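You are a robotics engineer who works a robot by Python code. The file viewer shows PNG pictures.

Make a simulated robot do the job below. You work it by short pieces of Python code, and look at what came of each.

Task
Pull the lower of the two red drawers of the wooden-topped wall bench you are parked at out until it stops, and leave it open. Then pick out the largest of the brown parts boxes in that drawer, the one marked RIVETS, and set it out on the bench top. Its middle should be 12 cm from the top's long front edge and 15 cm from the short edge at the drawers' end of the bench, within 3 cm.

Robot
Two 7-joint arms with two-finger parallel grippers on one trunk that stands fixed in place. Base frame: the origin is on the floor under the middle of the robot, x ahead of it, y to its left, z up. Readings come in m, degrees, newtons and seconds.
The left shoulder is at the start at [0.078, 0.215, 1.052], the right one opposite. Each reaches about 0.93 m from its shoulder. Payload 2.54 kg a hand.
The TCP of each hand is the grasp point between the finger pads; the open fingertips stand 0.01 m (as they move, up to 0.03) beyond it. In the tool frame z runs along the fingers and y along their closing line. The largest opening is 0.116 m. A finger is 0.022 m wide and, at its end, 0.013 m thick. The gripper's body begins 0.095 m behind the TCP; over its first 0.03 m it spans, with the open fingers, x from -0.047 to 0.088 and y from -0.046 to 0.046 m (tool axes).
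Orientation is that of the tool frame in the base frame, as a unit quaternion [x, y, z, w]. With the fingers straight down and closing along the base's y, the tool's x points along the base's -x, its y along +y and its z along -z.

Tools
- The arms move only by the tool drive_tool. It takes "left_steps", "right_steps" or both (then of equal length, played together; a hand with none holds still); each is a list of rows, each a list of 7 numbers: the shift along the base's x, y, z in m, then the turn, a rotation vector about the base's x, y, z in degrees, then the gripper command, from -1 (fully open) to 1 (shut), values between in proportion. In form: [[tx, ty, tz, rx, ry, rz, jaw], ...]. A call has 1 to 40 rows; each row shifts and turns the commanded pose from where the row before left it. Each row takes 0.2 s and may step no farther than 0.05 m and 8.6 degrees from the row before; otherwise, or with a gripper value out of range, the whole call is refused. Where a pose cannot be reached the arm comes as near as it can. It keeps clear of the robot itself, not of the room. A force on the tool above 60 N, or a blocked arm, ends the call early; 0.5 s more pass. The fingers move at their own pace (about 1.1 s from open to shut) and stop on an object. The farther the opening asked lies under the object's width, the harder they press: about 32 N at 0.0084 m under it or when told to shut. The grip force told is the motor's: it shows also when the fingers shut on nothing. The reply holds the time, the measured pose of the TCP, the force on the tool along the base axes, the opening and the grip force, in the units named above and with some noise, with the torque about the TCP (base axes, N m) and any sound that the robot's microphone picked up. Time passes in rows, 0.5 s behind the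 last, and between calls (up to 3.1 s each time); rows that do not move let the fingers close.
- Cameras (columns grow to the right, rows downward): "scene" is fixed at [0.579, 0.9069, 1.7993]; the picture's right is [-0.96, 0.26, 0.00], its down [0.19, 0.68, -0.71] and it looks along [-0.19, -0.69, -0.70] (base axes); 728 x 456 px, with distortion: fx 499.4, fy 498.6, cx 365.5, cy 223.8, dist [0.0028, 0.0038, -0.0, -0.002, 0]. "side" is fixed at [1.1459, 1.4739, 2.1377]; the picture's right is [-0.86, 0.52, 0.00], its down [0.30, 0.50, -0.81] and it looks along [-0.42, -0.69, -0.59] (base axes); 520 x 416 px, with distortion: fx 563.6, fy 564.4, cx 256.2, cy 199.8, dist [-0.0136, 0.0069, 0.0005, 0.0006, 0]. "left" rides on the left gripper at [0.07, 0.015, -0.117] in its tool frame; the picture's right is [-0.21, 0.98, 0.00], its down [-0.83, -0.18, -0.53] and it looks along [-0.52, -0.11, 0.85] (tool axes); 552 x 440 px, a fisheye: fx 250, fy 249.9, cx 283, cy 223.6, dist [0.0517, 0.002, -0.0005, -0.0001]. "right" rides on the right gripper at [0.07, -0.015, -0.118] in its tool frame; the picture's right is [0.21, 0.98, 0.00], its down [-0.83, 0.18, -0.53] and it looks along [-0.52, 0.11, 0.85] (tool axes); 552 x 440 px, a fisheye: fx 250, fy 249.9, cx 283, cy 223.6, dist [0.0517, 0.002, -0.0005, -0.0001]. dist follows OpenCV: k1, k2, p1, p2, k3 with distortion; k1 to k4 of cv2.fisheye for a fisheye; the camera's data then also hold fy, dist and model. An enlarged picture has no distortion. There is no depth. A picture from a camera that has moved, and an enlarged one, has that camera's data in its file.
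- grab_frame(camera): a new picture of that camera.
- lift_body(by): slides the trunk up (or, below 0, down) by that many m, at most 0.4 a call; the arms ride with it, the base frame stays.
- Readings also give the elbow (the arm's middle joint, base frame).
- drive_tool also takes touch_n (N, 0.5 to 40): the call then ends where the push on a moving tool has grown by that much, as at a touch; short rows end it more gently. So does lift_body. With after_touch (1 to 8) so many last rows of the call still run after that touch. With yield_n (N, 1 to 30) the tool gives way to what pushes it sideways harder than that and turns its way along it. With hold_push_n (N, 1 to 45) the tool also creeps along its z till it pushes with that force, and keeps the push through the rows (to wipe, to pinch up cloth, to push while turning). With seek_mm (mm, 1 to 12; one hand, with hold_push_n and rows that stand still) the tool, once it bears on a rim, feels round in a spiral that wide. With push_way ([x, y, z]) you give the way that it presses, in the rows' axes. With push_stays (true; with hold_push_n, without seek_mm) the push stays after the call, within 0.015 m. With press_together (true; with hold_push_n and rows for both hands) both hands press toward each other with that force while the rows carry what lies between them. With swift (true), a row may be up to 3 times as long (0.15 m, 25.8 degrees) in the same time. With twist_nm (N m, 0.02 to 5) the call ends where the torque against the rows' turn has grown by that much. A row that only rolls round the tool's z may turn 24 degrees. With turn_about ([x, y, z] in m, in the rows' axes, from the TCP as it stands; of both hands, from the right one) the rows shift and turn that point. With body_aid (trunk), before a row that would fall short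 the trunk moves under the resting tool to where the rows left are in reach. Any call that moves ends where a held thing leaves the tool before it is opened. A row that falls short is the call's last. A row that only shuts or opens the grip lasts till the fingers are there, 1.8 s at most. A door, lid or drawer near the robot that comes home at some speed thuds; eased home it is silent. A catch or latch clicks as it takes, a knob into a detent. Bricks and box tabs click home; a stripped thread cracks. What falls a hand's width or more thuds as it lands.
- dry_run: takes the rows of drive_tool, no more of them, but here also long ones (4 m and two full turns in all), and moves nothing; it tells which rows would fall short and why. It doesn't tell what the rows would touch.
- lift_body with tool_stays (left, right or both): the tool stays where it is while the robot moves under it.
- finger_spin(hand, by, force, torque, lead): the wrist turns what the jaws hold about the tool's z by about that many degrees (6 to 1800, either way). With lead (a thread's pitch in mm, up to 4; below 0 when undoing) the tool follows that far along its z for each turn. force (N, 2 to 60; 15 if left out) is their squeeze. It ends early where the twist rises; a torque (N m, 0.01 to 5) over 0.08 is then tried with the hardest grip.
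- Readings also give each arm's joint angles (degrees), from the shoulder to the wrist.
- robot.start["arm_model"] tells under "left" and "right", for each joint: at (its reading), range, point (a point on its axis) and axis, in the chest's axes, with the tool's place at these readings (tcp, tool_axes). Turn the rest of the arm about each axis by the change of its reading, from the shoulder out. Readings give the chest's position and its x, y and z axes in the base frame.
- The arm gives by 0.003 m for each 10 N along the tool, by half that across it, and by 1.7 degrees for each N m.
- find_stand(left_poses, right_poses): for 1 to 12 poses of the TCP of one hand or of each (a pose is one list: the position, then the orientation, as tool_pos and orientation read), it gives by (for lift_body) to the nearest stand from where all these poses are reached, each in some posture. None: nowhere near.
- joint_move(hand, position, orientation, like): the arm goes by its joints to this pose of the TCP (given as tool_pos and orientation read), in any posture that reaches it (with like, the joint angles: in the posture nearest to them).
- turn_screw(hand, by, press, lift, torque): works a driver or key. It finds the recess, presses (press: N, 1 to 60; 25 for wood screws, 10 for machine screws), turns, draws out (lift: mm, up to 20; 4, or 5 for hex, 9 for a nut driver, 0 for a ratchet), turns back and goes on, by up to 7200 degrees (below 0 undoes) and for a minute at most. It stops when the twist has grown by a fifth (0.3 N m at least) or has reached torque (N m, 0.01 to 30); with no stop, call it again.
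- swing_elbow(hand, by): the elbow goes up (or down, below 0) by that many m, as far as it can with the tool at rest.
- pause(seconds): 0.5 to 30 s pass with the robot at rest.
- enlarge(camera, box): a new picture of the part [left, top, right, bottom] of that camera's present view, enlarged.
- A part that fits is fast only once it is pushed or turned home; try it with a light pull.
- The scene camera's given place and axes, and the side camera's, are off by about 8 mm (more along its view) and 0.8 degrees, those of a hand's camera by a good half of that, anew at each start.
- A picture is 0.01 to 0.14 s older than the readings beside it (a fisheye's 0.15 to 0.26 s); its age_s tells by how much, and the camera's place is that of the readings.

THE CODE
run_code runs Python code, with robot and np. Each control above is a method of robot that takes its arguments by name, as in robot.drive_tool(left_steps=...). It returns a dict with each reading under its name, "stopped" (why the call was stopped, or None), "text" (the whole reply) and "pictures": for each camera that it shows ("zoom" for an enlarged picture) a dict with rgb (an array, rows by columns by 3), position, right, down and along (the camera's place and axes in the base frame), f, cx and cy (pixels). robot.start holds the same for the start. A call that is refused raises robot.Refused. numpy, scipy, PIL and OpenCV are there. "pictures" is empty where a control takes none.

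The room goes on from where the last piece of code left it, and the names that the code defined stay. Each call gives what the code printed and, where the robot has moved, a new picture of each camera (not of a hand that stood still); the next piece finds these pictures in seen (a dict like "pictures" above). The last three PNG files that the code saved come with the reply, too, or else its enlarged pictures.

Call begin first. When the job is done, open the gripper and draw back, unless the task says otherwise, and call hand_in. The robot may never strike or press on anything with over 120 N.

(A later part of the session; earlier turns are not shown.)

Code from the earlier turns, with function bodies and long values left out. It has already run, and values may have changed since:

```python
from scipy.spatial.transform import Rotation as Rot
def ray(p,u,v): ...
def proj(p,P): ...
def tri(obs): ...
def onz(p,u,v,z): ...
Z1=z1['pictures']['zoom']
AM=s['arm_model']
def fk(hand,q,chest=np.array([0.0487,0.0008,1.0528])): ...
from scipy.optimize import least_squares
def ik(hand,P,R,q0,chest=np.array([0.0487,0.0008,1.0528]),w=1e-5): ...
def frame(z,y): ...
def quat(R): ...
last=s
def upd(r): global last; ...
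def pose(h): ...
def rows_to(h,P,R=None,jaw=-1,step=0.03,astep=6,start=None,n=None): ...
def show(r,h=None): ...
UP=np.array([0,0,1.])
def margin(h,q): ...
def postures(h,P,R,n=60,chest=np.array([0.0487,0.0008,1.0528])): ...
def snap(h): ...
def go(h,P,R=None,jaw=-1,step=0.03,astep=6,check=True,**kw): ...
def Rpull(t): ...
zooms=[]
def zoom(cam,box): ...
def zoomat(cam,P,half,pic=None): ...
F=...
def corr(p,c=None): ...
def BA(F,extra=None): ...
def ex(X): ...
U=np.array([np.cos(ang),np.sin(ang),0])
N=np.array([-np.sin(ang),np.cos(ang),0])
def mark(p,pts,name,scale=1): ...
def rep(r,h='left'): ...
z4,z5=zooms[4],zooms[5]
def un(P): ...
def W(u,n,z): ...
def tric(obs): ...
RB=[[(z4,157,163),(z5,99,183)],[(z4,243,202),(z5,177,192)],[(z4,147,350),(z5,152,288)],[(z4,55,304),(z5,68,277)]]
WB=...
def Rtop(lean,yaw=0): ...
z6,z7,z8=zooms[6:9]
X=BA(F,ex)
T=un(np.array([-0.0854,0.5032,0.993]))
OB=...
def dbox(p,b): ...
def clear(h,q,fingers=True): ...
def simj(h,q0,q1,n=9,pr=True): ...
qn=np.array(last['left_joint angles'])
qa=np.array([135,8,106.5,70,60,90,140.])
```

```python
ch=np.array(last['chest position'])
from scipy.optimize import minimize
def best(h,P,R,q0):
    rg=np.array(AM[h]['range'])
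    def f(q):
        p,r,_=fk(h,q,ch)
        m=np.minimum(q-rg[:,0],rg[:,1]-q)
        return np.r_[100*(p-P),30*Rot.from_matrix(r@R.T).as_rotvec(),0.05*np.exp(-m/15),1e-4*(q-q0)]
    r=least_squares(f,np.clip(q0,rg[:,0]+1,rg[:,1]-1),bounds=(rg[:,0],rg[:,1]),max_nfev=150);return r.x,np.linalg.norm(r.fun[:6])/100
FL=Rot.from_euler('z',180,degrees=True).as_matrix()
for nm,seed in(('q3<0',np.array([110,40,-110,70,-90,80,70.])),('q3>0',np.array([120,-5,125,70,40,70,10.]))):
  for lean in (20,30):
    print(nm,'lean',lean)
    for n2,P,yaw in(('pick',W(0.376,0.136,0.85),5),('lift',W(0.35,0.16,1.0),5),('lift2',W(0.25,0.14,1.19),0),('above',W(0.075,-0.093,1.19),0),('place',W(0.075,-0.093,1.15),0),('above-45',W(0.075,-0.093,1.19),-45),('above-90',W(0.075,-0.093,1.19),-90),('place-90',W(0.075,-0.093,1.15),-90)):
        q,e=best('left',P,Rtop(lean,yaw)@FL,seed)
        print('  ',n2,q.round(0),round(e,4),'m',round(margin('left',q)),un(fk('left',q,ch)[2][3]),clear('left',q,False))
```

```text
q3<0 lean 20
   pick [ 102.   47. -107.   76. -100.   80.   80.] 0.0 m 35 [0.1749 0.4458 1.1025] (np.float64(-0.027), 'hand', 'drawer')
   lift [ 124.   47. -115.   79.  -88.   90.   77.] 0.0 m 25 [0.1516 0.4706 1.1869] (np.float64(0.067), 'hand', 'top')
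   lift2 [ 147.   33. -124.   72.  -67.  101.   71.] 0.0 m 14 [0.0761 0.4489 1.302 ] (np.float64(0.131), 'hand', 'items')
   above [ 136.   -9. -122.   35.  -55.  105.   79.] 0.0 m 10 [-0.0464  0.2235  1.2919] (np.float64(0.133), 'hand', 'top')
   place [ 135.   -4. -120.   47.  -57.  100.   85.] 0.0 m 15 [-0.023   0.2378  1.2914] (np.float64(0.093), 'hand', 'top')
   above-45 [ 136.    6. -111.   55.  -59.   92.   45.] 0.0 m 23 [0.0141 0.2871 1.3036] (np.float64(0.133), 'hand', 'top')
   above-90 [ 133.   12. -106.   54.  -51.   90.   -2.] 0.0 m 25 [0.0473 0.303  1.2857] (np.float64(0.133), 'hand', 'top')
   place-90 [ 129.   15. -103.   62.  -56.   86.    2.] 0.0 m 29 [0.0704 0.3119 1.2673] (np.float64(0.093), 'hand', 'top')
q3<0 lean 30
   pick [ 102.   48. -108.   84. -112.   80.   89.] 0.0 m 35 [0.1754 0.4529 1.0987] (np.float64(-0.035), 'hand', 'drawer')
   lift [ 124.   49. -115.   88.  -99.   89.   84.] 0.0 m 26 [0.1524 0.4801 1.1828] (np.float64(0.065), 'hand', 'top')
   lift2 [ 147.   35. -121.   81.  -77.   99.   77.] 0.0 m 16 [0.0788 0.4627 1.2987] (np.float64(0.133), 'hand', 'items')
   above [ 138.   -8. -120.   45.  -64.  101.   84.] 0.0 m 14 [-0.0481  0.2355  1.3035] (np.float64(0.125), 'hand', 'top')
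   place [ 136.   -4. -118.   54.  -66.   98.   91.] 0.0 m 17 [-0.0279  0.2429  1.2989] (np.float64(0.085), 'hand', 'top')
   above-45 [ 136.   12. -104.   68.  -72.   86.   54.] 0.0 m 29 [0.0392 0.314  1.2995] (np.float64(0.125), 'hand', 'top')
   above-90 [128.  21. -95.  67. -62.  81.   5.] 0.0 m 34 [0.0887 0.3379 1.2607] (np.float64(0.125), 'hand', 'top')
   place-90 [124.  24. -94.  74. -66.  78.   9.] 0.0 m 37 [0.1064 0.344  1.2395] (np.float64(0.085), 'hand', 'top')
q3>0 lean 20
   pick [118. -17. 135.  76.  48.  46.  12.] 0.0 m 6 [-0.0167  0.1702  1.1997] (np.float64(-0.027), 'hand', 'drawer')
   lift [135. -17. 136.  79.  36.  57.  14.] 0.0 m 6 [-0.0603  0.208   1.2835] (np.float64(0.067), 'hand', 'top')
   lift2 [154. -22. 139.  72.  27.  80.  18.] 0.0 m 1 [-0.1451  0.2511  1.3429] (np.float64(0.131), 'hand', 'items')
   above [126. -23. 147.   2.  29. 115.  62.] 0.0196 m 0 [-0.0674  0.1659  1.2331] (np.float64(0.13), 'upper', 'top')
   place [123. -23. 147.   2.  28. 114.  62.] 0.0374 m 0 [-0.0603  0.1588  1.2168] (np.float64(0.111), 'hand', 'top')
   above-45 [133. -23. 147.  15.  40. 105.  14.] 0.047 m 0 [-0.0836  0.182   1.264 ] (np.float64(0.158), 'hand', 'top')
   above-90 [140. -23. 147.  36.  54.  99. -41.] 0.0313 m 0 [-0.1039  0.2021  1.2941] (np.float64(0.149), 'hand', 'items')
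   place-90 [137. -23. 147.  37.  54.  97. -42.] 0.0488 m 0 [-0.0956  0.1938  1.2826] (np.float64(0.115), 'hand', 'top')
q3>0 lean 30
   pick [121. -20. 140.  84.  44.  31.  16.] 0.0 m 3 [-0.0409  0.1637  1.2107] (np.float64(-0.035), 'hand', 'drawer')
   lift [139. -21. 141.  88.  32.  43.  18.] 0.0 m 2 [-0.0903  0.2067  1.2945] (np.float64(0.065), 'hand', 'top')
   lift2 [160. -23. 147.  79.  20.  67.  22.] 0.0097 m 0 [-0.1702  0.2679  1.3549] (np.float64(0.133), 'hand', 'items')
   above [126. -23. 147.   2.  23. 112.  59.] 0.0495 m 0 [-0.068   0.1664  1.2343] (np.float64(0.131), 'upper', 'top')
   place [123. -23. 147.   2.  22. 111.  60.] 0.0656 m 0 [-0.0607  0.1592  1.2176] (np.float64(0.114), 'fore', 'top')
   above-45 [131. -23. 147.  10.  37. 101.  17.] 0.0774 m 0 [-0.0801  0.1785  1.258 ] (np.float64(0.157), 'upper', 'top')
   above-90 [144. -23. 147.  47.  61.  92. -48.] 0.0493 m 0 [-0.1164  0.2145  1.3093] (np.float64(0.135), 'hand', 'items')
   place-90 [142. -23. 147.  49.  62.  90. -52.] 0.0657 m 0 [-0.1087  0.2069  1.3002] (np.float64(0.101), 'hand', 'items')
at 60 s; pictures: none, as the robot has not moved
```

```python
Wp=np.array([0.47,0.59,1.39]);way=[qa]
g=np.array([135,20.])
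for q3,q5,q7 in zip((100,50,0,-50,-100),(50,20,-10,-45,-80),(105,98,92,86,80)):
    rr=least_squares(lambda x: fk('left',[x[0],x[1],q3,45,q5,25,q7],ch)[2][5]-Wp,g);g=rr.x
    way.append(np.array([g[0],g[1],q3,45,q5,25,q7]))
yawB=5.0
Rg=Rtop(25,yawB)@FL
qe,e=best('left',W(0.37,0.25,1.08),Rg,np.array([125,47,-110,75,-90,85,78.]));way.append(qe)
for a,b in zip(way[:-1],way[1:]):
    print(a.round(0),'->',b.round(0));simj('left',a,b,5)
def jm(h,q):
    p,R,_=fk(h,q,np.array(last['chest position']))
    r=upd(robot.joint_move(hand=h,position=p.tolist(),orientation=quat(R),like=[float(x) for x in q]));show(r,h);return r
```

```text
[135.   8. 106.  70.  60.  90. 140.] -> [135.  14. 100.  45.  50.  25. 105.]
0.0 [0.3898 0.3823 1.0745] elbow [0.0507 0.3225 1.2938] (np.float64(0.115), 'finger', 'drawer')
0.25 [0.467  0.4246 1.1101] elbow [0.056  0.3308 1.293 ] (np.float64(0.159), 'upper', 'drawer')
0.5 [0.5339 0.4621 1.1739] elbow [0.0611 0.3392 1.2921] (np.float64(0.159), 'upper', 'drawer')
0.75 [0.5827 0.4883 1.2609] elbow [0.066  0.3476 1.2909] (np.float64(0.159), 'upper', 'drawer')
1.0 [0.6075 0.4983 1.3624] elbow [0.0707 0.3562 1.2896] (np.float64(0.159), 'upper', 'drawer')
[135.  14. 100.  45.  50.  25. 105.] -> [113.  20.  50.  45.  20.  25.  98.]
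0.0 [0.6075 0.4983 1.3624] elbow [0.0707 0.3562 1.2896] (np.float64(0.159), 'upper', 'drawer')
0.25 [0.5923 0.5706 1.3725] elbow [0.0886 0.3506 1.2671] (np.float64(0.154), 'upper', 'drawer')
0.5 [0.5658 0.6171 1.4057] elbow [0.1043 0.3457 1.2436] (np.float64(0.148), 'upper', 'drawer')
0.75 [0.5349 0.6305 1.4544] elbow [0.1181 0.3415 1.2191] (np.float64(0.143), 'upper', 'drawer')
1.0 [0.5057 0.6068 1.508 ] elbow [0.1299 0.3381 1.1935] (np.float64(0.137), 'upper', 'drawer')
[113.  20.  50.  45.  20.  25.  98.] -> [103.  40.   0.  45. -10.  25.  92.]
0.0 [0.5057 0.6068 1.508 ] elbow [0.1299 0.3381 1.1935] (np.float64(0.137), 'upper', 'drawer')
0.25 [0.4643 0.6082 1.5623] elbow [0.1429 0.3591 1.179 ] (np.float64(0.13), 'upper', 'drawer')
0.5 [0.4337 0.5774 1.6056] elbow [0.1536 0.3805 1.1642] (np.float64(0.123), 'upper', 'drawer')
0.75 [0.4201 0.5215 1.63  ] elbow [0.162  0.4022 1.1491] (np.float64(0.117), 'upper', 'drawer')
1.0 [0.4264 0.4503 1.6287] elbow [0.1683 0.4243 1.1338] (np.float64(0.11), 'upper', 'drawer')
[103.  40.   0.  45. -10.  25.  92.] -> [113.  55. -50.  45. -45.  25.  86.]
0.0 [0.4264 0.4503 1.6287] elbow [0.1683 0.4243 1.1338] (np.float64(0.11), 'upper', 'drawer')
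0.25 [0.4138 0.3975 1.6409] elbow [0.1672 0.4455 1.1417] (np.float64(0.113), 'upper', 'drawer')
0.5 [0.4203 0.3496 1.6307] elbow [0.1653 0.4668 1.1472] (np.float64(0.116), 'upper', 'drawer')
0.75 [0.4445 0.3135 1.6006] elbow [0.1626 0.4883 1.1502] (np.float64(0.117), 'upper', 'drawer')
1.0 [0.4828 0.2945 1.5535] elbow [0.1592 0.5098 1.1508] (np.float64(0.118), 'upper', 'drawer')
[113.  55. -50.  45. -45.  25.  86.] -> [ 135.   58. -100.   45.  -80.   25.   80.]
0.0 [0.4828 0.2945 1.5535] elbow [0.1592 0.5098 1.1508] (np.float64(0.118), 'upper', 'drawer')
0.25 [0.4977 0.2731 1.5321] elbow [0.1531 0.5182 1.1647] (np.float64(0.124), 'upper', 'drawer')
0.5 [0.5192 0.2687 1.5059] elbow [0.1465 0.5278 1.1769] (np.float64(0.129), 'upper', 'drawer')
0.75 [0.545  0.2813 1.4774] elbow [0.1395 0.5385 1.1872] (np.float64(0.134), 'upper', 'drawer')
1.0 [0.5721 0.3099 1.4487] elbow [0.1321 0.5502 1.1956] (np.float64(0.137), 'upper', 'drawer')
[ 135.   58. -100.   45.  -80.   25.   80.] -> [ 137.   56. -119.   83.  -91.   96.   69.]
0.0 [0.5721 0.3099 1.4487] elbow [0.1321 0.5502 1.1956] (np.float64(0.137), 'upper', 'drawer')
0.25 [0.5343 0.2262 1.3497] elbow [0.1322 0.5472 1.1975] (np.float64(0.138), 'upper', 'drawer')
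0.5 [0.4837 0.1919 1.242 ] elbow [0.1323 0.5444 1.1993] (np.float64(0.138), 'upper', 'drawer')
0.75 [0.4271 0.204  1.1466] elbow [0.1323 0.5416 1.2011] (np.float64(0.115), 'finger', 'top')
1.0 [0.37 0.25 1.08] elbow [0.1322 0.539  1.2029] (np.float64(0.13), 'finger', 'top')
at 60 s; pictures: none, as the robot has not moved
```

```python
r=jm('left',(qn*0.6+qa*0.4))
if not r['stopped']: r=jm('left',qa)
```

```text
t 62.1 stopped None
left [0.5769 0.4714 1.0443] [-0.397  0.914  0.003  0.082] F [0.3, -0.4, -0.7] M [0.0, 0.02, -0.01] open 0.1158 grip 0.1 
  q [105.2, -11.0, 74.3, 76.0, 85.7, 104.2, 159.8] elbow [0.4137, 0.164, 1.1515]
chest [0.0489, -0.0007, 1.0539]
t 63.7 stopped None
left [0.5254 0.5633 1.0751] [-0.261  0.95  -0.114  0.125] F [-0.1, -0.4, 0.1] M [0.02, -0.01, 0.0] open 0.1158 grip 0.0 
  q [132.7, 7.6, 103.5, 69.3, 63.2, 92.5, 139.5] elbow [0.3349, 0.2803, 1.2829]
chest [0.049, -0.0006, 1.0544]
at 64 s; pictures: scene, left, side
```

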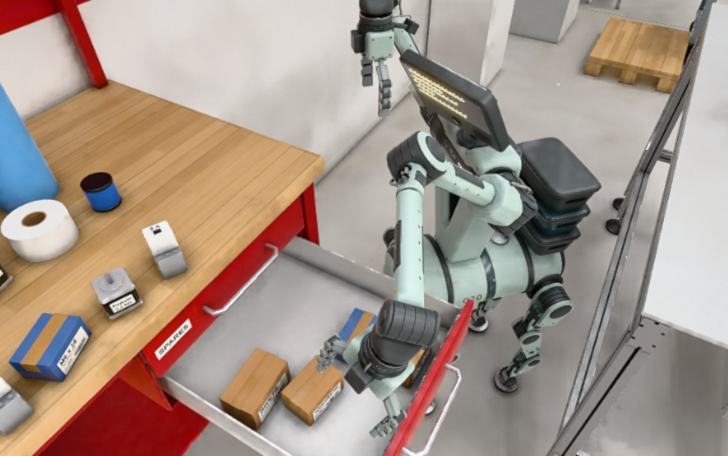

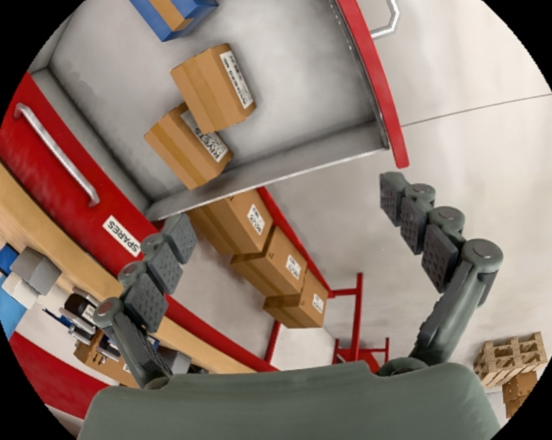

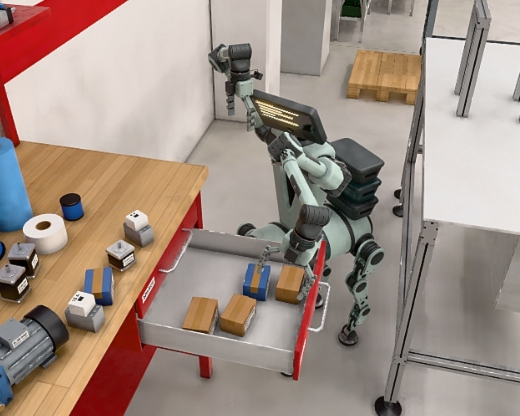

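```python
for q in way[1:]:
    r=jm('left',q)
    if r['stopped'] or np.abs(np.array(r['left_joint angles'])-q).max()>20: print('deviates');break
upd(robot.pause(seconds=0.5));snap('left');zoomat('left',W(0.34,0.19,0.85),75)
```

```text
t 66.4 stopped None
left [0.5984 0.7998 1.3645] [0.06  0.755 0.587 0.285] F [-0.4, 0.7, 0.6] M [-0.01, -0.02, 0.02] open 0.1158 grip 0.0 
  q [134.0, 14.4, 97.3, 44.1, 53.4, 26.2, 104.7] elbow [0.3209, 0.3204, 1.284]
chest [0.0489, -0.0006, 1.0544]
t 69.0 stopped None
left [0.4481 0.8039 1.5085] [ 0.195  0.475  0.738 -0.437] F [0.4, 0.1, 0.5] M [-0.03, -0.01, 0.0] open 0.1158 grip 0.1 
  q [124.2, 14.8, 76.1, 44.7, -34.6, 26.8, 126.0] elbow [0.3502, 0.3233, 1.2465]
chest [0.0475, -0.0008, 1.0539]
deviates
Traceback (most recent call last):
  File "code26", line 5, in <module>
    upd(robot.pause(seconds=0.5));snap('left');zoomat('left',W(0.34,0.19,0.85),75)
                                               ~~~~~~^^^^^^^^^^^^^^^^^^^^^^^^^^^^^
  File "code7", line 10, in zoomat
    pic=pic or views[-1];u,v=proj(pic,P);return zoom(cam,[max(0,u-half),max(0,v-half),min(pic['rgb'].shape[1],u+half),min(pic['rgb'].shape[0],v+half)])
                                                ~~~~^^^^^^^^^^^^^^^^^^^^^^^^^^^^^^^^^^^^^^^^^^^^^^^^^^^^^^^^^^^^^^^^^^^^^^^^^^^^^^^^^^^^^^^^^^^^^^^^^^^
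  File "code7", line 4, in zoom
    r=robot.enlarge(camera=cam,box=[int(b) for b in box]);p=r['pictures']['zoom']
Refused: 704 is not a number from 0 to 440
at 70 s; pictures: scene, left, side
```

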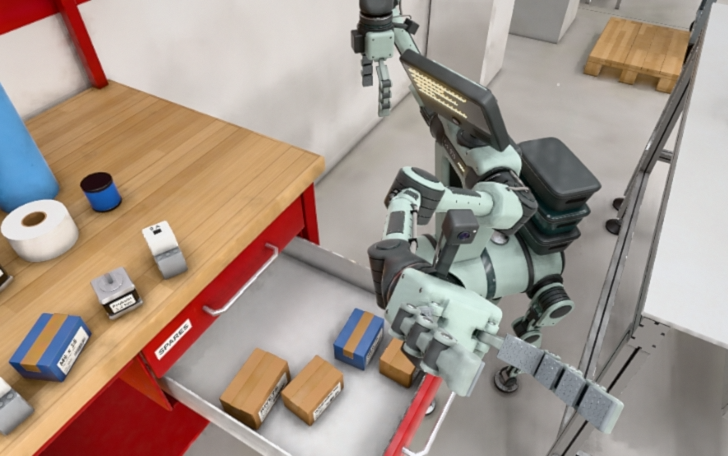

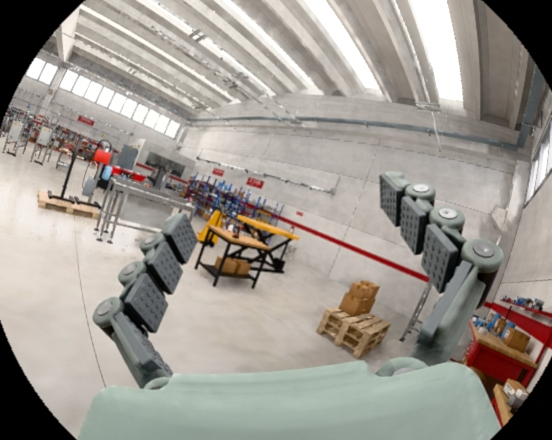

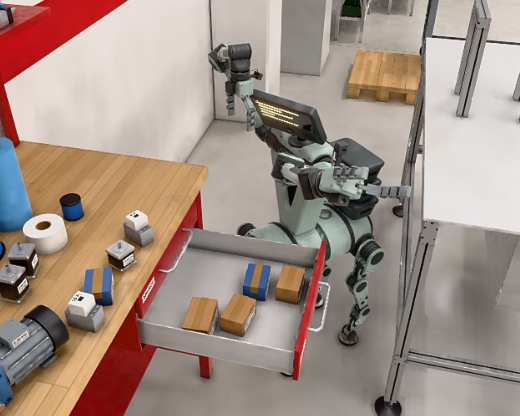

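```python
for q in way[3:6]:
    print('want',q.round(0))
    r=jm('left',q)
    if r['stopped']: break
```

```text
want [103.  40.   0.  45. -10.  25.  92.]
t 71.6 stopped None
left [0.5012 0.6373 1.6289] [-0.095  0.013 -0.381  0.92 ] F [-0.7, 0.8, -0.5] M [0.0, -0.02, 0.01] open 0.1158 grip 0.1 
  q [117.3, 17.6, 59.8, 44.5, -97.8, 46.5, 117.2] elbow [0.3653, 0.3351, 1.2146]
chest [0.0474, 0.0001, 1.0535]
want [113.  55. -50.  45. -45.  25.  86.]
t 75.3 stopped None
left [0.651  0.5681 1.5527] [0.153 0.382 0.177 0.894] F [-0.4, 0.1, 0.1] M [0.03, 0.02, -0.04] open 0.1158 grip 0.1 
  q [113.2, 54.3, -49.0, 44.4, -46.3, 25.7, 86.3] elbow [0.2703, 0.4935, 1.1526]
chest [0.0472, -0.0001, 1.0534]
want [ 135.   58. -100.   45.  -80.   25.   80.]
t 77.5 stopped None
left [0.703  0.6412 1.4491] [0.393 0.49  0.589 0.509] F [0.2, 0.4, 0.7] M [0.01, -0.01, 0.04] open 0.1158 grip 0.0 
  q [136.0, 58.3, -101.4, 45.4, -79.5, 24.8, 80.3] elbow [0.2188, 0.5011, 1.1964]
chest [0.0475, -0.0004, 1.0549]
at 77 s; pictures: scene, left, side
```

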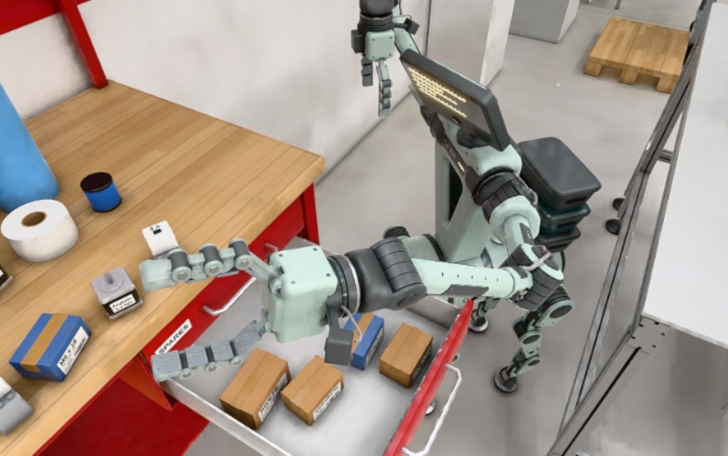

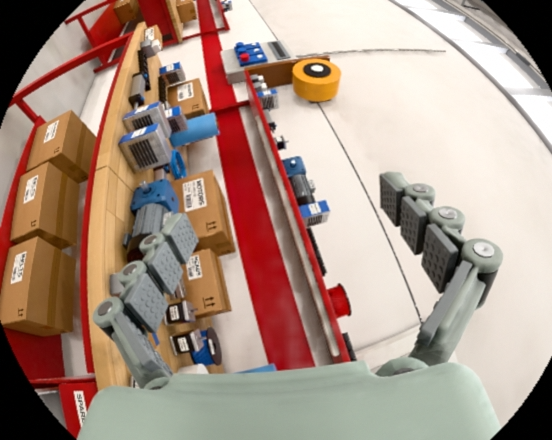

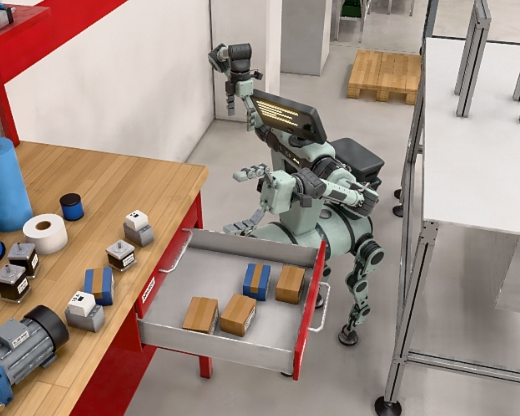

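```python
r=go('left',W(0.37,0.25,1.08),Rg,jaw=-1,step=0.025,astep=5)
upd(robot.pause(seconds=0.5));snap('left')
pr=snap('right');zoomat('right',X['corner']+0.04*U-0.04*N,90,pr)
Rr=pose('right')[1]
print(robot.dry_run(right_steps=rows_to('right',[0.36,-0.14,1.26],Rr))['text'])
go('right',[0.36,-0.14,1.26],Rr);upd(robot.pause(seconds=0.5));pr=snap('right');zoomat('right',X['corner']+0.04*U-0.04*N,90,pr)
```

```text
t 82.1 stopped None
left [0.6039 0.4577 1.0788] [ 0.886  0.41   0.199 -0.089] F [0.3, -0.8, -0.4] M [-0.02, 0.0, 0.0] open 0.1158 grip 0.0 
  q [140.1, 54.4, -124.4, 82.5, -88.2, 93.2, 68.7] elbow [0.2254, 0.4879, 1.2126]
chest [0.0477, 0.0003, 1.0535]
zoom 9 right (552, 552, 3) 659.4 431.5 169.1
every row is in reach
t 84.8 stopped None
right [ 0.3613 -0.1404  1.2569] [0.    1.    0.001 0.001] F [0.2, -0.6, -0.3] M [-0.03, -0.02, -0.02] open 0.1161 grip 0.0 
  q [158.0, 33.6, -105.9, 87.4, -33.6, 115.2, -121.1] elbow [0.1966, -0.39, 1.3334]
chest [0.0482, 0.0008, 1.0533]
zoom 10 right (552, 552, 3) 644.2 86.4 156.2
at 85 s; pictures: scene, right, left, side, 105_zoom.png, 111_zoom.png
```

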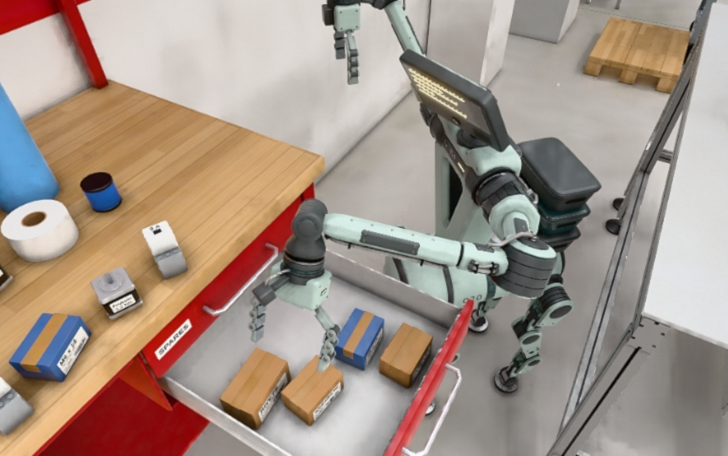

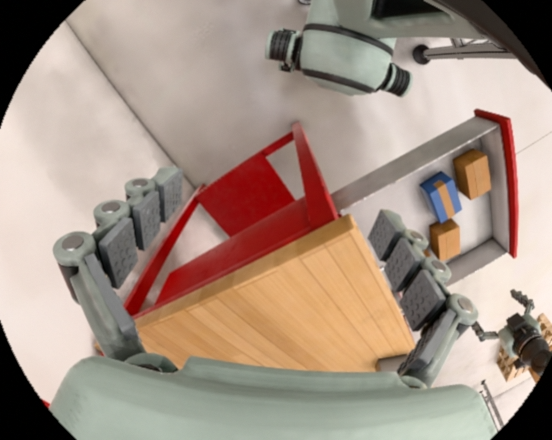

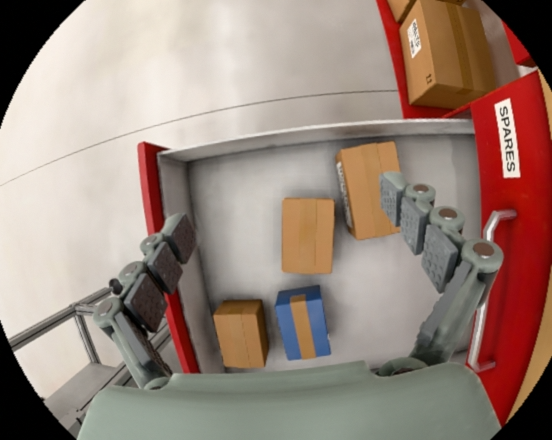

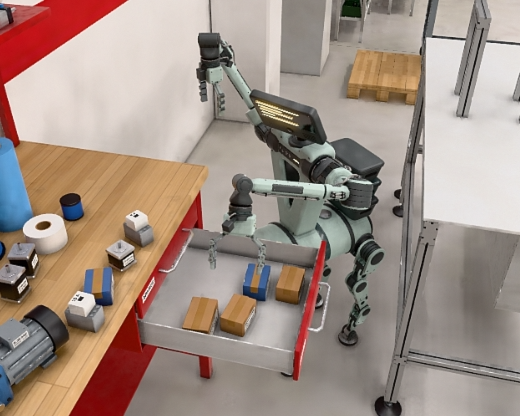

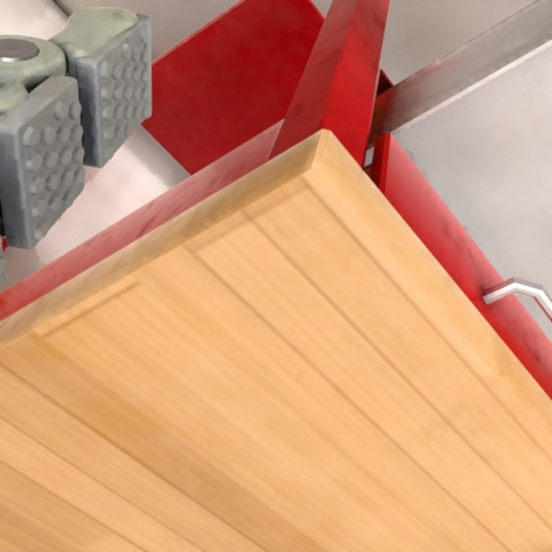

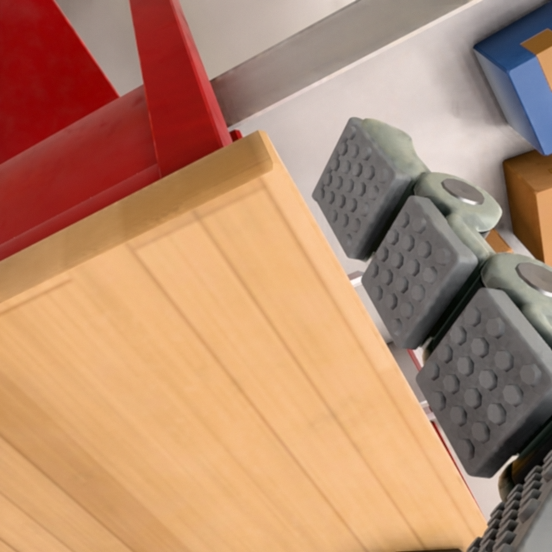

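```python
z9,z10=zooms[9:11]
for nm,o in(('top corner',[(z9,316,166),(z10,273,165)]),('bottom corner',[(z9,326,130),(z10,260,131)]),('t1',[(z9,251,216),(z10,198,217)]),('t2',[(z9,137,284),(z10,72,280)]),('t3',[(z9,190,250),(z10,134,250)])):
    P,e=tric(o);print(nm,P,un(P),e)
Rr2=Rot.from_rotvec(np.radians(35)*np.array([np.sin(np.radians(20)),-np.cos(np.radians(20)),0])).as_matrix()@Rot.from_euler('z',20,degrees=True).as_matrix()@Rr
print(Rr2)
r=go('right',[0.42,-0.36,1.27],Rr2)
upd(robot.pause(seconds=0.5));pr=snap('right')
```

```text
top corner [ 0.449  -0.0215  1.0931] [-0.076   0.0206  1.0931] [0.0001, 0.0001]
bottom corner [ 0.4471 -0.0212  1.0595] [-0.0771  0.0221  1.0595] [0.0005, 0.0005]
t1 [ 0.4862 -0.0509  1.0967] [-0.0703 -0.0265  1.0967] [0.0007, 0.0007]
t2 [ 0.5422 -0.1087  1.1015] [-0.0713 -0.107   1.1015] [0.0002, 0.0002]
t3 [ 0.5115 -0.0803  1.1023] [-0.073  -0.0653  1.1023] [0.0006, 0.0006]
[[-0.7687 -0.3431  0.5398]
 [-0.2798  0.9393  0.1986]
 [-0.5752  0.0016 -0.818 ]]
t 87.4 stopped None
right [ 0.4226 -0.3582  1.2696] [-0.167  0.939  0.054  0.295] F [-0.8, -0.2, -0.1] M [-0.03, -0.03, -0.02] open 0.1161 grip 0.1 
  q [154.2, 68.5, -93.0, 93.9, -65.4, 109.0, -164.5] elbow [0.1453, -0.5325, 1.1863]
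chest [0.0468, 0.0008, 1.0544]
at 88 s; pictures: scene, right, side
```

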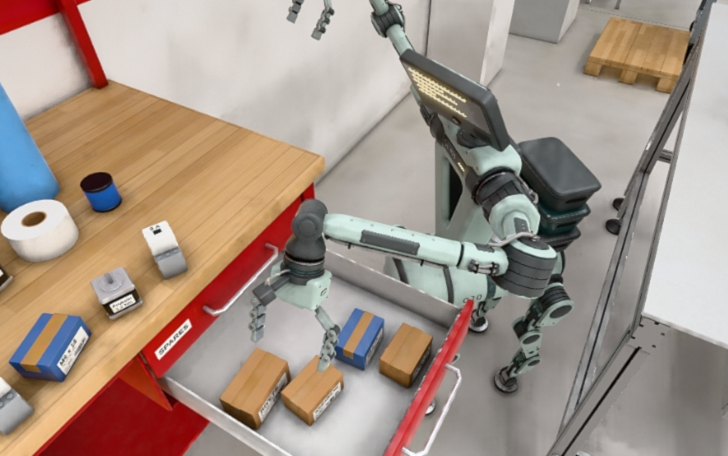

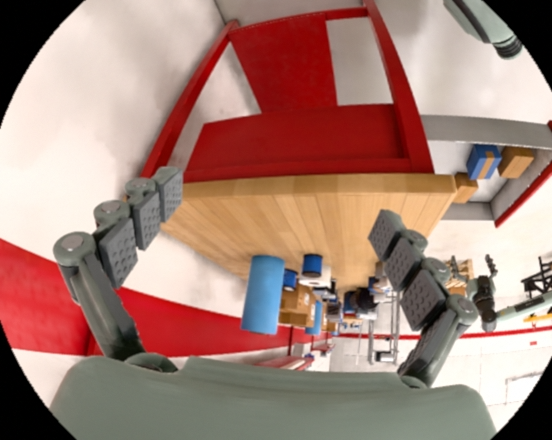

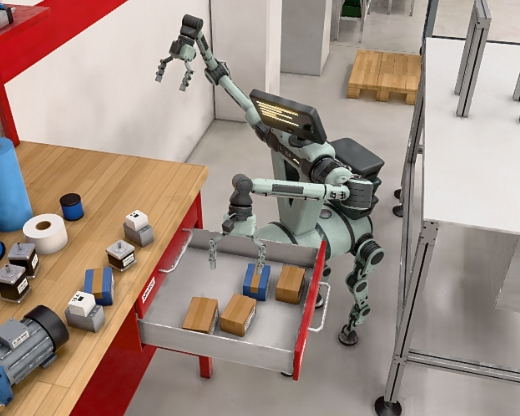

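```python
CU,CN=-0.0765,0.023
Gu,Gn=0.378,0.136
JO=-0.55
r=go('left',W(Gu,Gn+0.03,1.0),Rg,jaw=JO,step=0.02)
upd(robot.pause(seconds=0.5));snap('left');za=zoomat('left',W(0.36,0.165,0.86),100)
r=go('left',W(Gu,Gn,0.925),Rg,jaw=JO,step=0.015)
upd(robot.pause(seconds=0.5));snap('left');zb=zoomat('left',W(0.37,0.15,0.87),135)
ks=['rA','rB','rC','rD','wA','wB','wC','wD']
mark(za,[X[k] for k in ks],'a.png');mark(zb,[X[k] for k in ks],'b.png')
print(un(pose('left')[0]),un(last['left_elbow']))
```

```text
t 90.1 stopped None
left [0.6708 0.3989 0.9989] [ 0.886  0.411  0.195 -0.092] F [0.6, 0.2, 1.0] M [0.04, -0.02, 0.01] open 0.0896 grip 0.0 
  q [126.8, 45.0, -123.5, 77.5, -88.5, 84.1, 75.9] elbow [0.2919, 0.4529, 1.1991]
chest [0.0468, 0.0007, 1.0543]
zoom 11 left (552, 552, 3) 618.7 239.6 286.8
t 92.3 stopped None
left [0.6897 0.3832 0.9248] [ 0.886  0.41   0.194 -0.093] F [0.0, 0.1, -0.5] M [0.02, 0.0, 0.03] open 0.0896 grip 0.0 
  q [118.1, 43.6, -122.2, 77.5, -92.5, 78.6, 80.5] elbow [0.3194, 0.4446, 1.1696]
chest [0.0467, 0.0007, 1.0543]
zoom 12 left (552, 552, 3) 419.4 297.8 272.3
[0.3799 0.1381 0.9251] [0.1605 0.4426 1.1696]
at 93 s; pictures: scene, left, side, a.png, b.png
```

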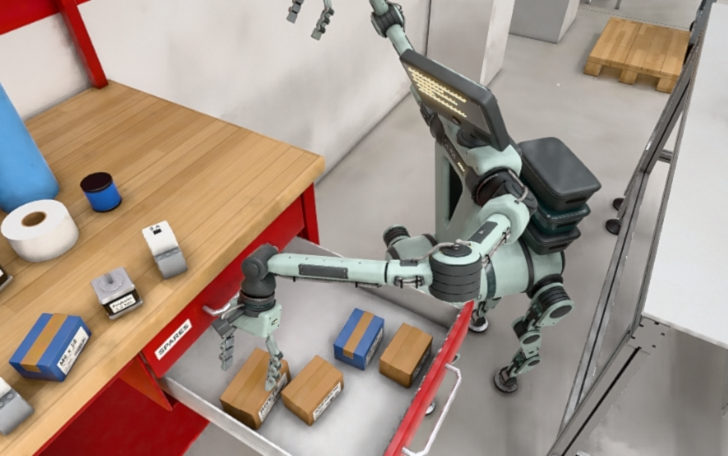

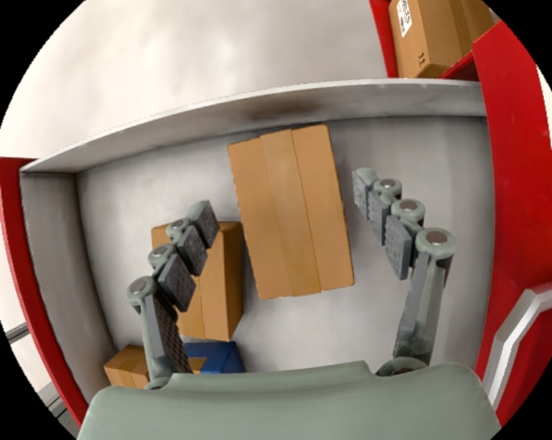

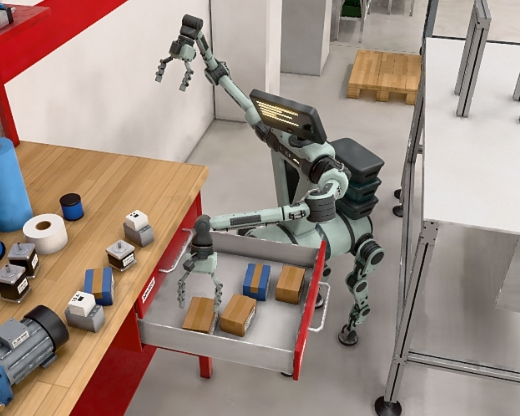

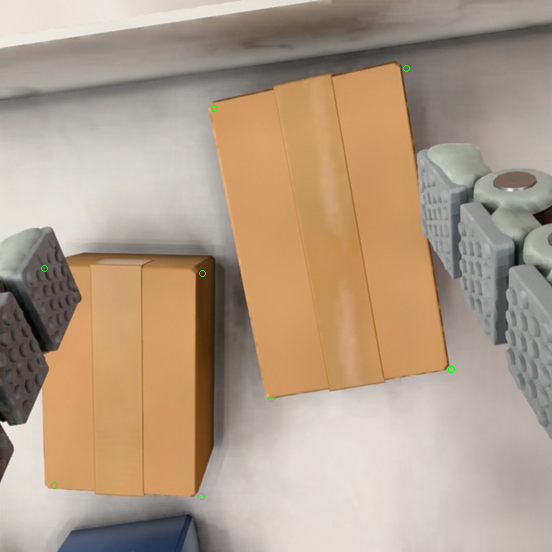

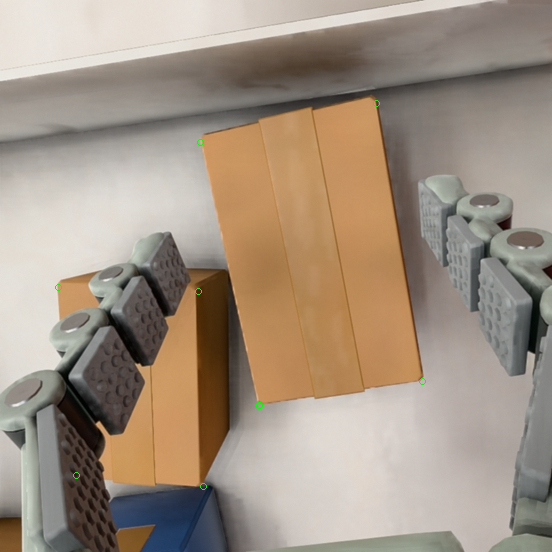

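```python
def tool_of(p,P): return p['R'].T@(np.array(P)-p['tcp'])
def on_tool_y(p,u,v,y):
    o,d=ray(corr(p),u,v);o=tool_of(p,o);d=p['R'].T@d;return o+d*(y-o[1])/d[1]
print('tips',[on_tool_y(zb,u,v,y) for u,v,y in((419,181,.0448),(421,235,.0448),(170,232,-.0448),(190,281,-.0448))])
F['rA']+=[(za,448,369),(zb,423,379)];F['rB']+=[(za,267,398),(zb,259,403)];F['rC']+=[(za,209,104),(zb,202,137)];F['rD']+=[(za,401,63),(zb,377,97)]
F['wD']+=[(za,197,268),(zb,194,286)];F['wA']+=[(za,195,495),(zb,199,486)]
for k in ('rA','rB','rC','rD','wD'):
    for p in(za,zb):
        o=[f for f in F[k] if f[0] is p][0];P=onz(corr(p),o[1],o[2],0.8695 if k[0]=='r' else 0.86);print(k,un(P),tool_of(zb,P))
    print('   tri',un(tric(F[k][2:])[0]))
```

```text
tips [array([0.0148, 0.0448, 0.0164]), array([-0.0069,  0.0448,  0.0187]), array([ 0.0118, -0.0448,  0.0223]), array([-0.0099, -0.0448,  0.0216])]
rA [0.3151 0.0926 0.8695] [-0.0854  0.04    0.0215]
rA [0.3159 0.0906 0.8695] [-0.0849  0.0421  0.0217]
   tri [0.3148 0.0911 0.8683]
rB [0.3081 0.171  0.8695] [-0.0858 -0.0388  0.0216]
rB [0.3091 0.1693 0.8695] [-0.085  -0.0369  0.0219]
   tri [0.3079 0.1699 0.8686]
rC [0.4364 0.1826 0.8695] [ 0.031  -0.0393  0.0759]
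rC [0.4365 0.1799 0.8695] [ 0.0309 -0.0366  0.0758]
   tri [0.4358 0.1807 0.8692]
rD [0.443  0.1036 0.8695] [0.031  0.04   0.0756]
rD [0.4434 0.1014 0.8695] [0.0312 0.0422 0.0756]
   tri [0.4426 0.1018 0.8687]
wD [0.3676 0.1972 0.86  ] [-0.034  -0.0597  0.0562]
wD [0.368  0.1969 0.86  ] [-0.0336 -0.0594  0.0564]
   tri [0.3667 0.1957 0.8606]
at 93 s; pictures: none, as the robot has not moved
```

```python
JO=-0.485
r=go('left',W(0.381,0.1358,0.895),Rg,jaw=JO,step=0.008)
upd(robot.pause(seconds=0.5));print(un(pose('left')[0]))
r=go('left',W(0.381,0.1358,0.853),Rg,jaw=JO,step=0.004,touch_n=3)
print(un(pose('left')[0]))
snap('left');zoom('left',[130,90,450,380]);zoom('scene',[200,300,360,440])
```

```text
t 93.9 stopped None
left [0.6919 0.3806 0.8977] [ 0.885  0.411  0.198 -0.089] F [-0.4, -0.4, 0.3] M [-0.02, -0.02, 0.01] open 0.0854 grip 0.0 
  q [115.6, 43.9, -122.6, 78.6, -94.3, 75.7, 82.9] elbow [0.321, 0.447, 1.1602]
chest [0.0469, 0.0007, 1.0543]
[0.3797 0.1348 0.8979]
t 97.2 stopped None
left [0.691  0.3812 0.8529] [ 0.886  0.411  0.195 -0.094] F [0.4, -1.5, 0.6] M [0.03, 0.04, 0.07] open 0.0854 grip 0.1 
  q [111.5, 43.8, -123.3, 78.9, -96.5, 72.6, 85.1] elbow [0.3258, 0.4464, 1.1414]
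chest [0.0468, 0.0005, 1.0543]
[0.3795 0.1358 0.8529]
zoom 13 left (552, 552, 3) 331.1 259.9 251.2
zoom 14 scene (453, 728, 3) 1615.2 639.4 -246.5
at 97 s; pictures: scene, left, side, 135_zoom.png, 136_zoom.png
```

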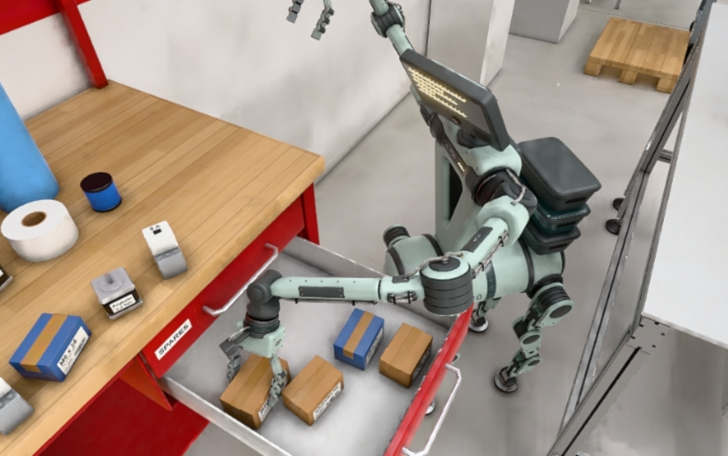

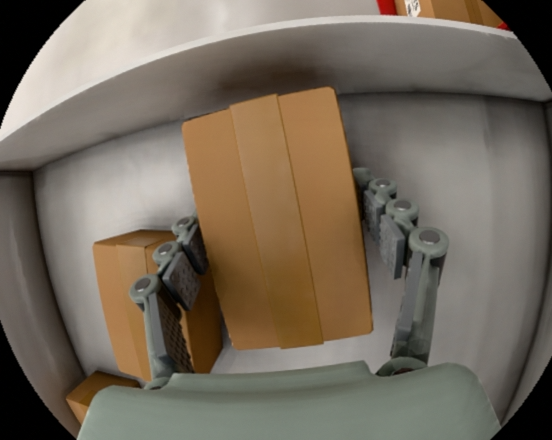

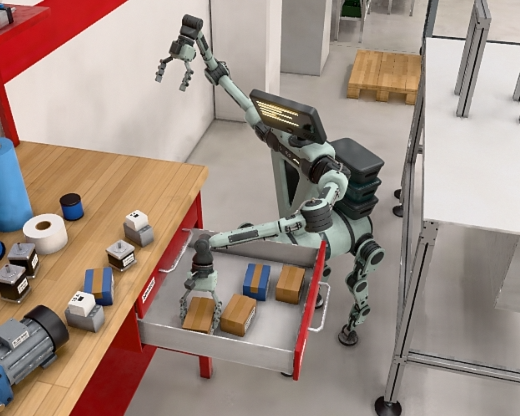

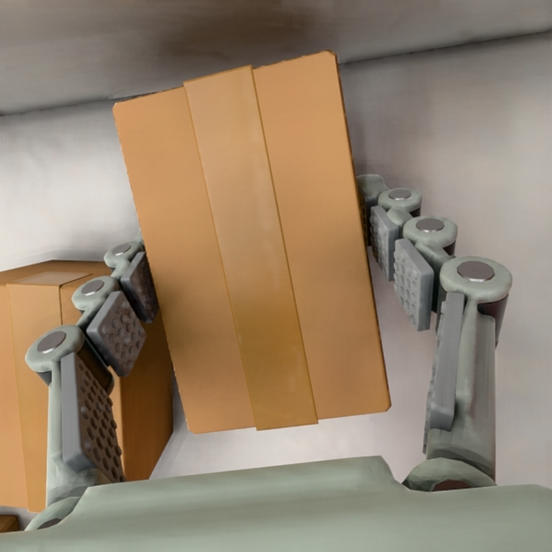

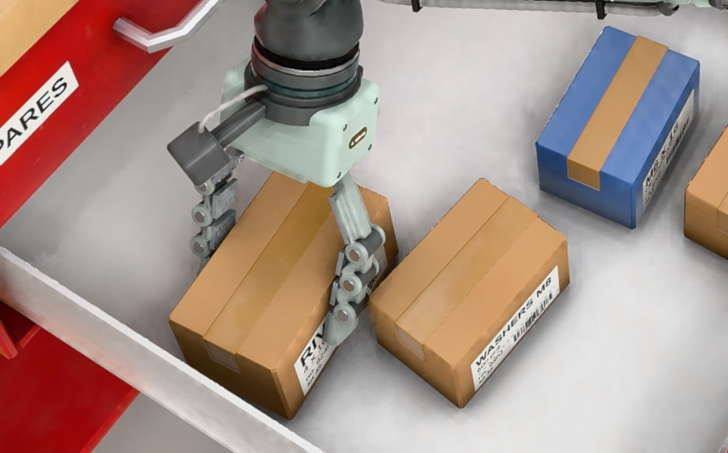

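```python
r=upd(robot.drive_tool(left_steps=[[0,0,0,0,0,0,-0.3],[0,0,0,0,0,0,0.0]]+[[0,0,0,0,0,0,1]]*3));show(r,'left')
Pgrasp,Rgrasp=pose('left');print(un(Pgrasp))
if 0.07<r['left_opening']<0.085:
    r=upd(robot.drive_tool(left_steps=[[0,0,0.004,0,0,0,1]]*6+[[0,0,0,0,0,0,1]]*4));show(r,'left');print(r['left_mean force'])
    snap('left');zoom('left',[130,90,450,380]);zoom('scene',[200,300,360,440])
```

```text
t 99.0 stopped None
left [0.6899 0.3809 0.8537] [ 0.885  0.412  0.197 -0.092] F [-2.6, 0.3, 2.7] M [-0.05, 0.08, -0.08] open 0.0798 grip 31.1 
  q [111.7, 44.1, -123.4, 79.5, -96.9, 72.4, 85.6] elbow [0.3283, 0.4439, 1.1437]
chest [0.0464, 0.0006, 1.0543]
[0.3785 0.1364 0.8537]
t 101.1 stopped None
left [0.6919 0.3824 0.874 ] [ 0.885  0.412  0.197 -0.092] F [-0.4, 0.2, -4.3] M [0.01, -0.01, 0.0] open 0.0798 grip 31.0 
  q [113.4, 44.1, -122.4, 79.0, -95.9, 74.6, 84.1] elbow [0.325, 0.4463, 1.1473]
chest [0.0472, 0.0009, 1.0543]
[-0.16, -0.4, -4.15]
zoom 15 left (552, 552, 3) 331.1 259.9 251.2
zoom 16 scene (453, 728, 3) 1615.2 639.4 -246.5
at 101 s; pictures: scene, left, side, 141_zoom.png, 142_zoom.png
```

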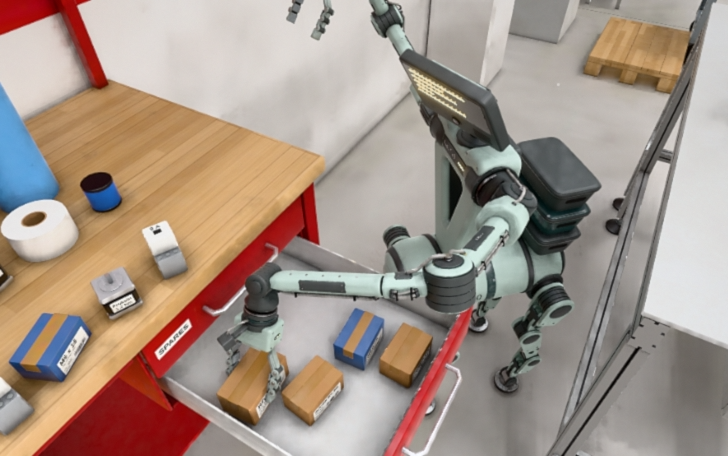

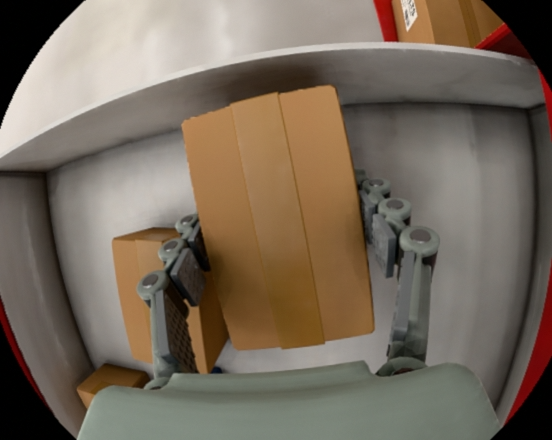

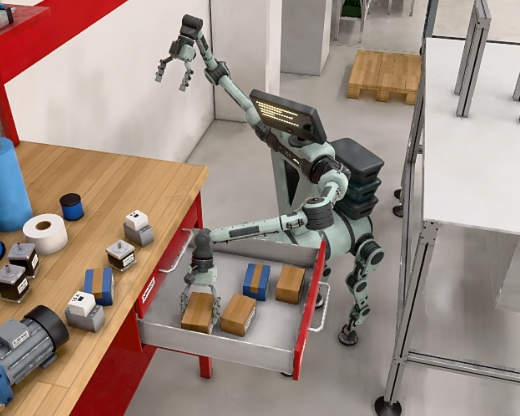

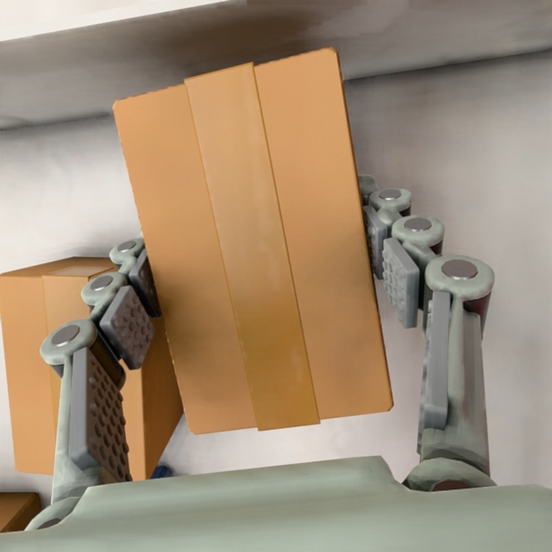

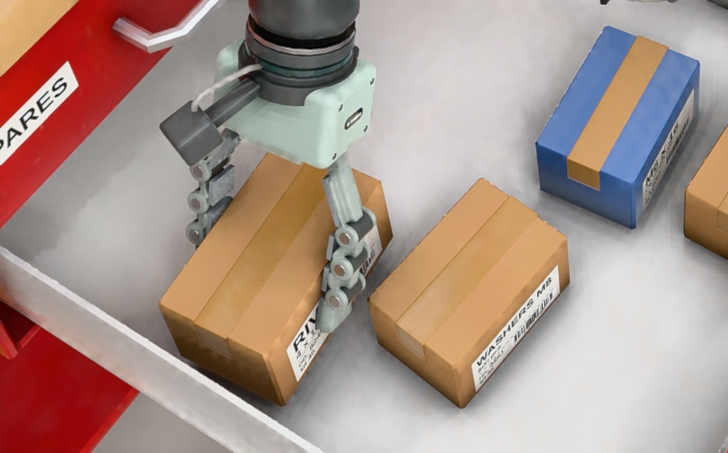

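```python
off=Rgrasp.T@(W(0.3755,0.136,0.80)-Pgrasp)   # middle of the box's bottom, tool frame
Rpl=Rtop(25,0)@FL
TGT=W(CU+0.15,CN-0.12,1.098)
Ppl=TGT-Rpl@off;print(un(Ppl))
path=[(W(0.379,0.138,0.96),Rg),(W(0.35,0.17,1.08),Rg),(W(0.28,0.16,1.20),Rg),(W(0.11,0.05,1.20),Rpl),(Ppl+0.04*UP,Rpl),(Ppl-0.005*UP,Rpl)]
rows=[];st=pose('left')
for P,R in path:
    rows+=rows_to('left',P,R,1,step=0.035,start=st);st=(P,R)
print(len(rows),robot.dry_run(left_steps=rows)['text'])
for P,R in path[:2]:
    r=go('left',P,R,jaw=1,step=0.012)
    if r is None or r['stopped']: break
print(un(last['left_elbow']))
```

```text
[ 0.0766 -0.0969  1.1517]
24 every row is in reach
t 103.1 stopped None
left [0.6876 0.3815 0.9606] [ 0.885  0.412  0.197 -0.092] F [1.2, 0.9, -4.3] M [0.01, 0.0, -0.01] open 0.0798 grip 31.1 
  q [120.5, 43.5, -120.1, 77.0, -91.9, 82.4, 79.3] elbow [0.3116, 0.4416, 1.1819]
chest [0.0487, 0.0002, 1.0547]
t 105.7 stopped None
left [0.645  0.3833 1.0817] [ 0.886  0.412  0.194 -0.09 ] F [0.5, -0.6, -5.3] M [0.0, -0.07, -0.01] open 0.0798 grip 31.0 
  q [131.9, 44.6, -117.0, 76.8, -87.2, 94.6, 74.4] elbow [0.2796, 0.4497, 1.2224]
chest [0.0487, 0.0002, 1.0546]
[0.1359 0.4743 1.2224]
at 106 s; pictures: scene, left, side
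```

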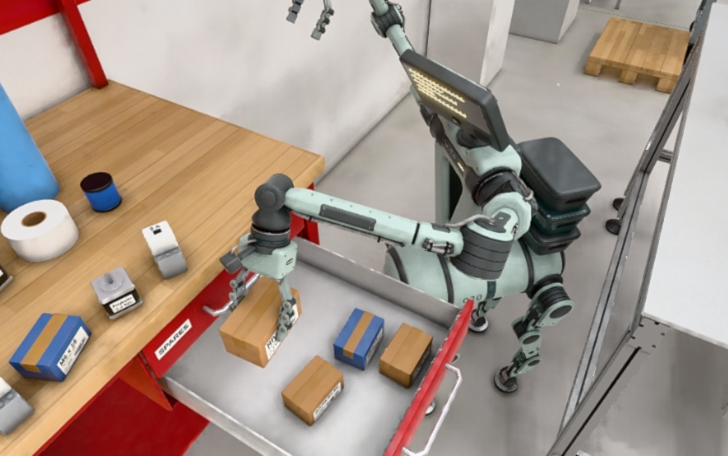

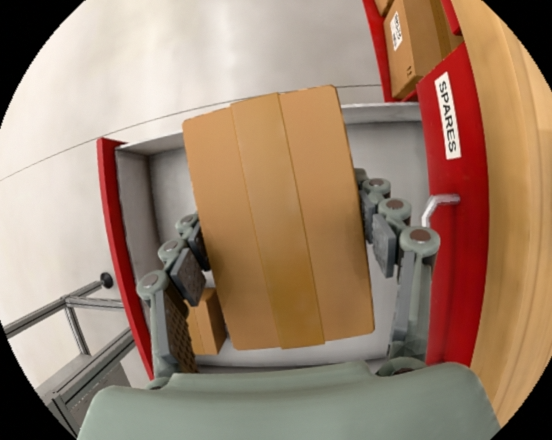

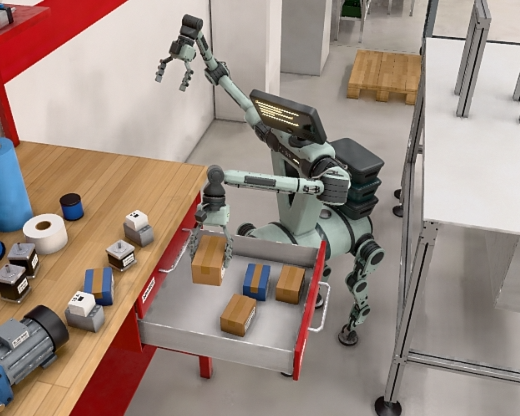

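```python
for P,R in path[2:5]:
    r=go('left',P,R,jaw=1,step=0.012)
    if r is None or r['stopped']: break
    print(un(pose('left')[0]),'elbow',un(last['left_elbow']))
upd(robot.pause(seconds=0.5));print(last['left_mean force'])
```

```text
t 108.6 stopped None
left [0.6026 0.3295 1.199 ] [ 0.886  0.41   0.196 -0.091] F [0.3, 1.8, -4.5] M [0.05, -0.01, -0.02] open 0.0798 grip 31.0 
  q [140.5, 36.7, -112.6, 71.0, -81.4, 106.8, 73.9] elbow [0.2675, 0.4109, 1.2737]
chest [0.0488, 0.0003, 1.0552]
[0.2804 0.1614 1.199 ] elbow [0.0999 0.4553 1.2737]
t 112.5 stopped None
left [0.5627 0.1319 1.2001] [ 0.903  0.372  0.199 -0.081] F [-0.4, -0.3, -4.2] M [0.02, -0.01, 0.02] open 0.0798 grip 30.9 
  q [143.6, 19.6, -110.3, 75.7, -67.5, 105.3, 91.0] elbow [0.2839, 0.3162, 1.3196]
chest [0.0491, -0.0009, 1.0536]
[0.1128 0.0493 1.2001] elbow [0.0448 0.3765 1.3196]
t 115.6 stopped None
left [0.6404 0.0023 1.1922] [ 0.902  0.372  0.201 -0.085] F [0.5, 0.3, -4.5] M [-0.01, 0.0, -0.01] open 0.0798 grip 31.1 
  q [132.5, -8.4, -110.7, 36.4, -70.4, 107.3, 81.3] elbow [0.3344, 0.1436, 1.2809]
chest [0.0491, -0.0008, 1.0536]
[ 0.0766 -0.0974  1.1922] elbow [-0.0409  0.2185  1.2809]
[0.35, 0.06, -4.41]
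at 116 s; pictures: scene, left, side
```

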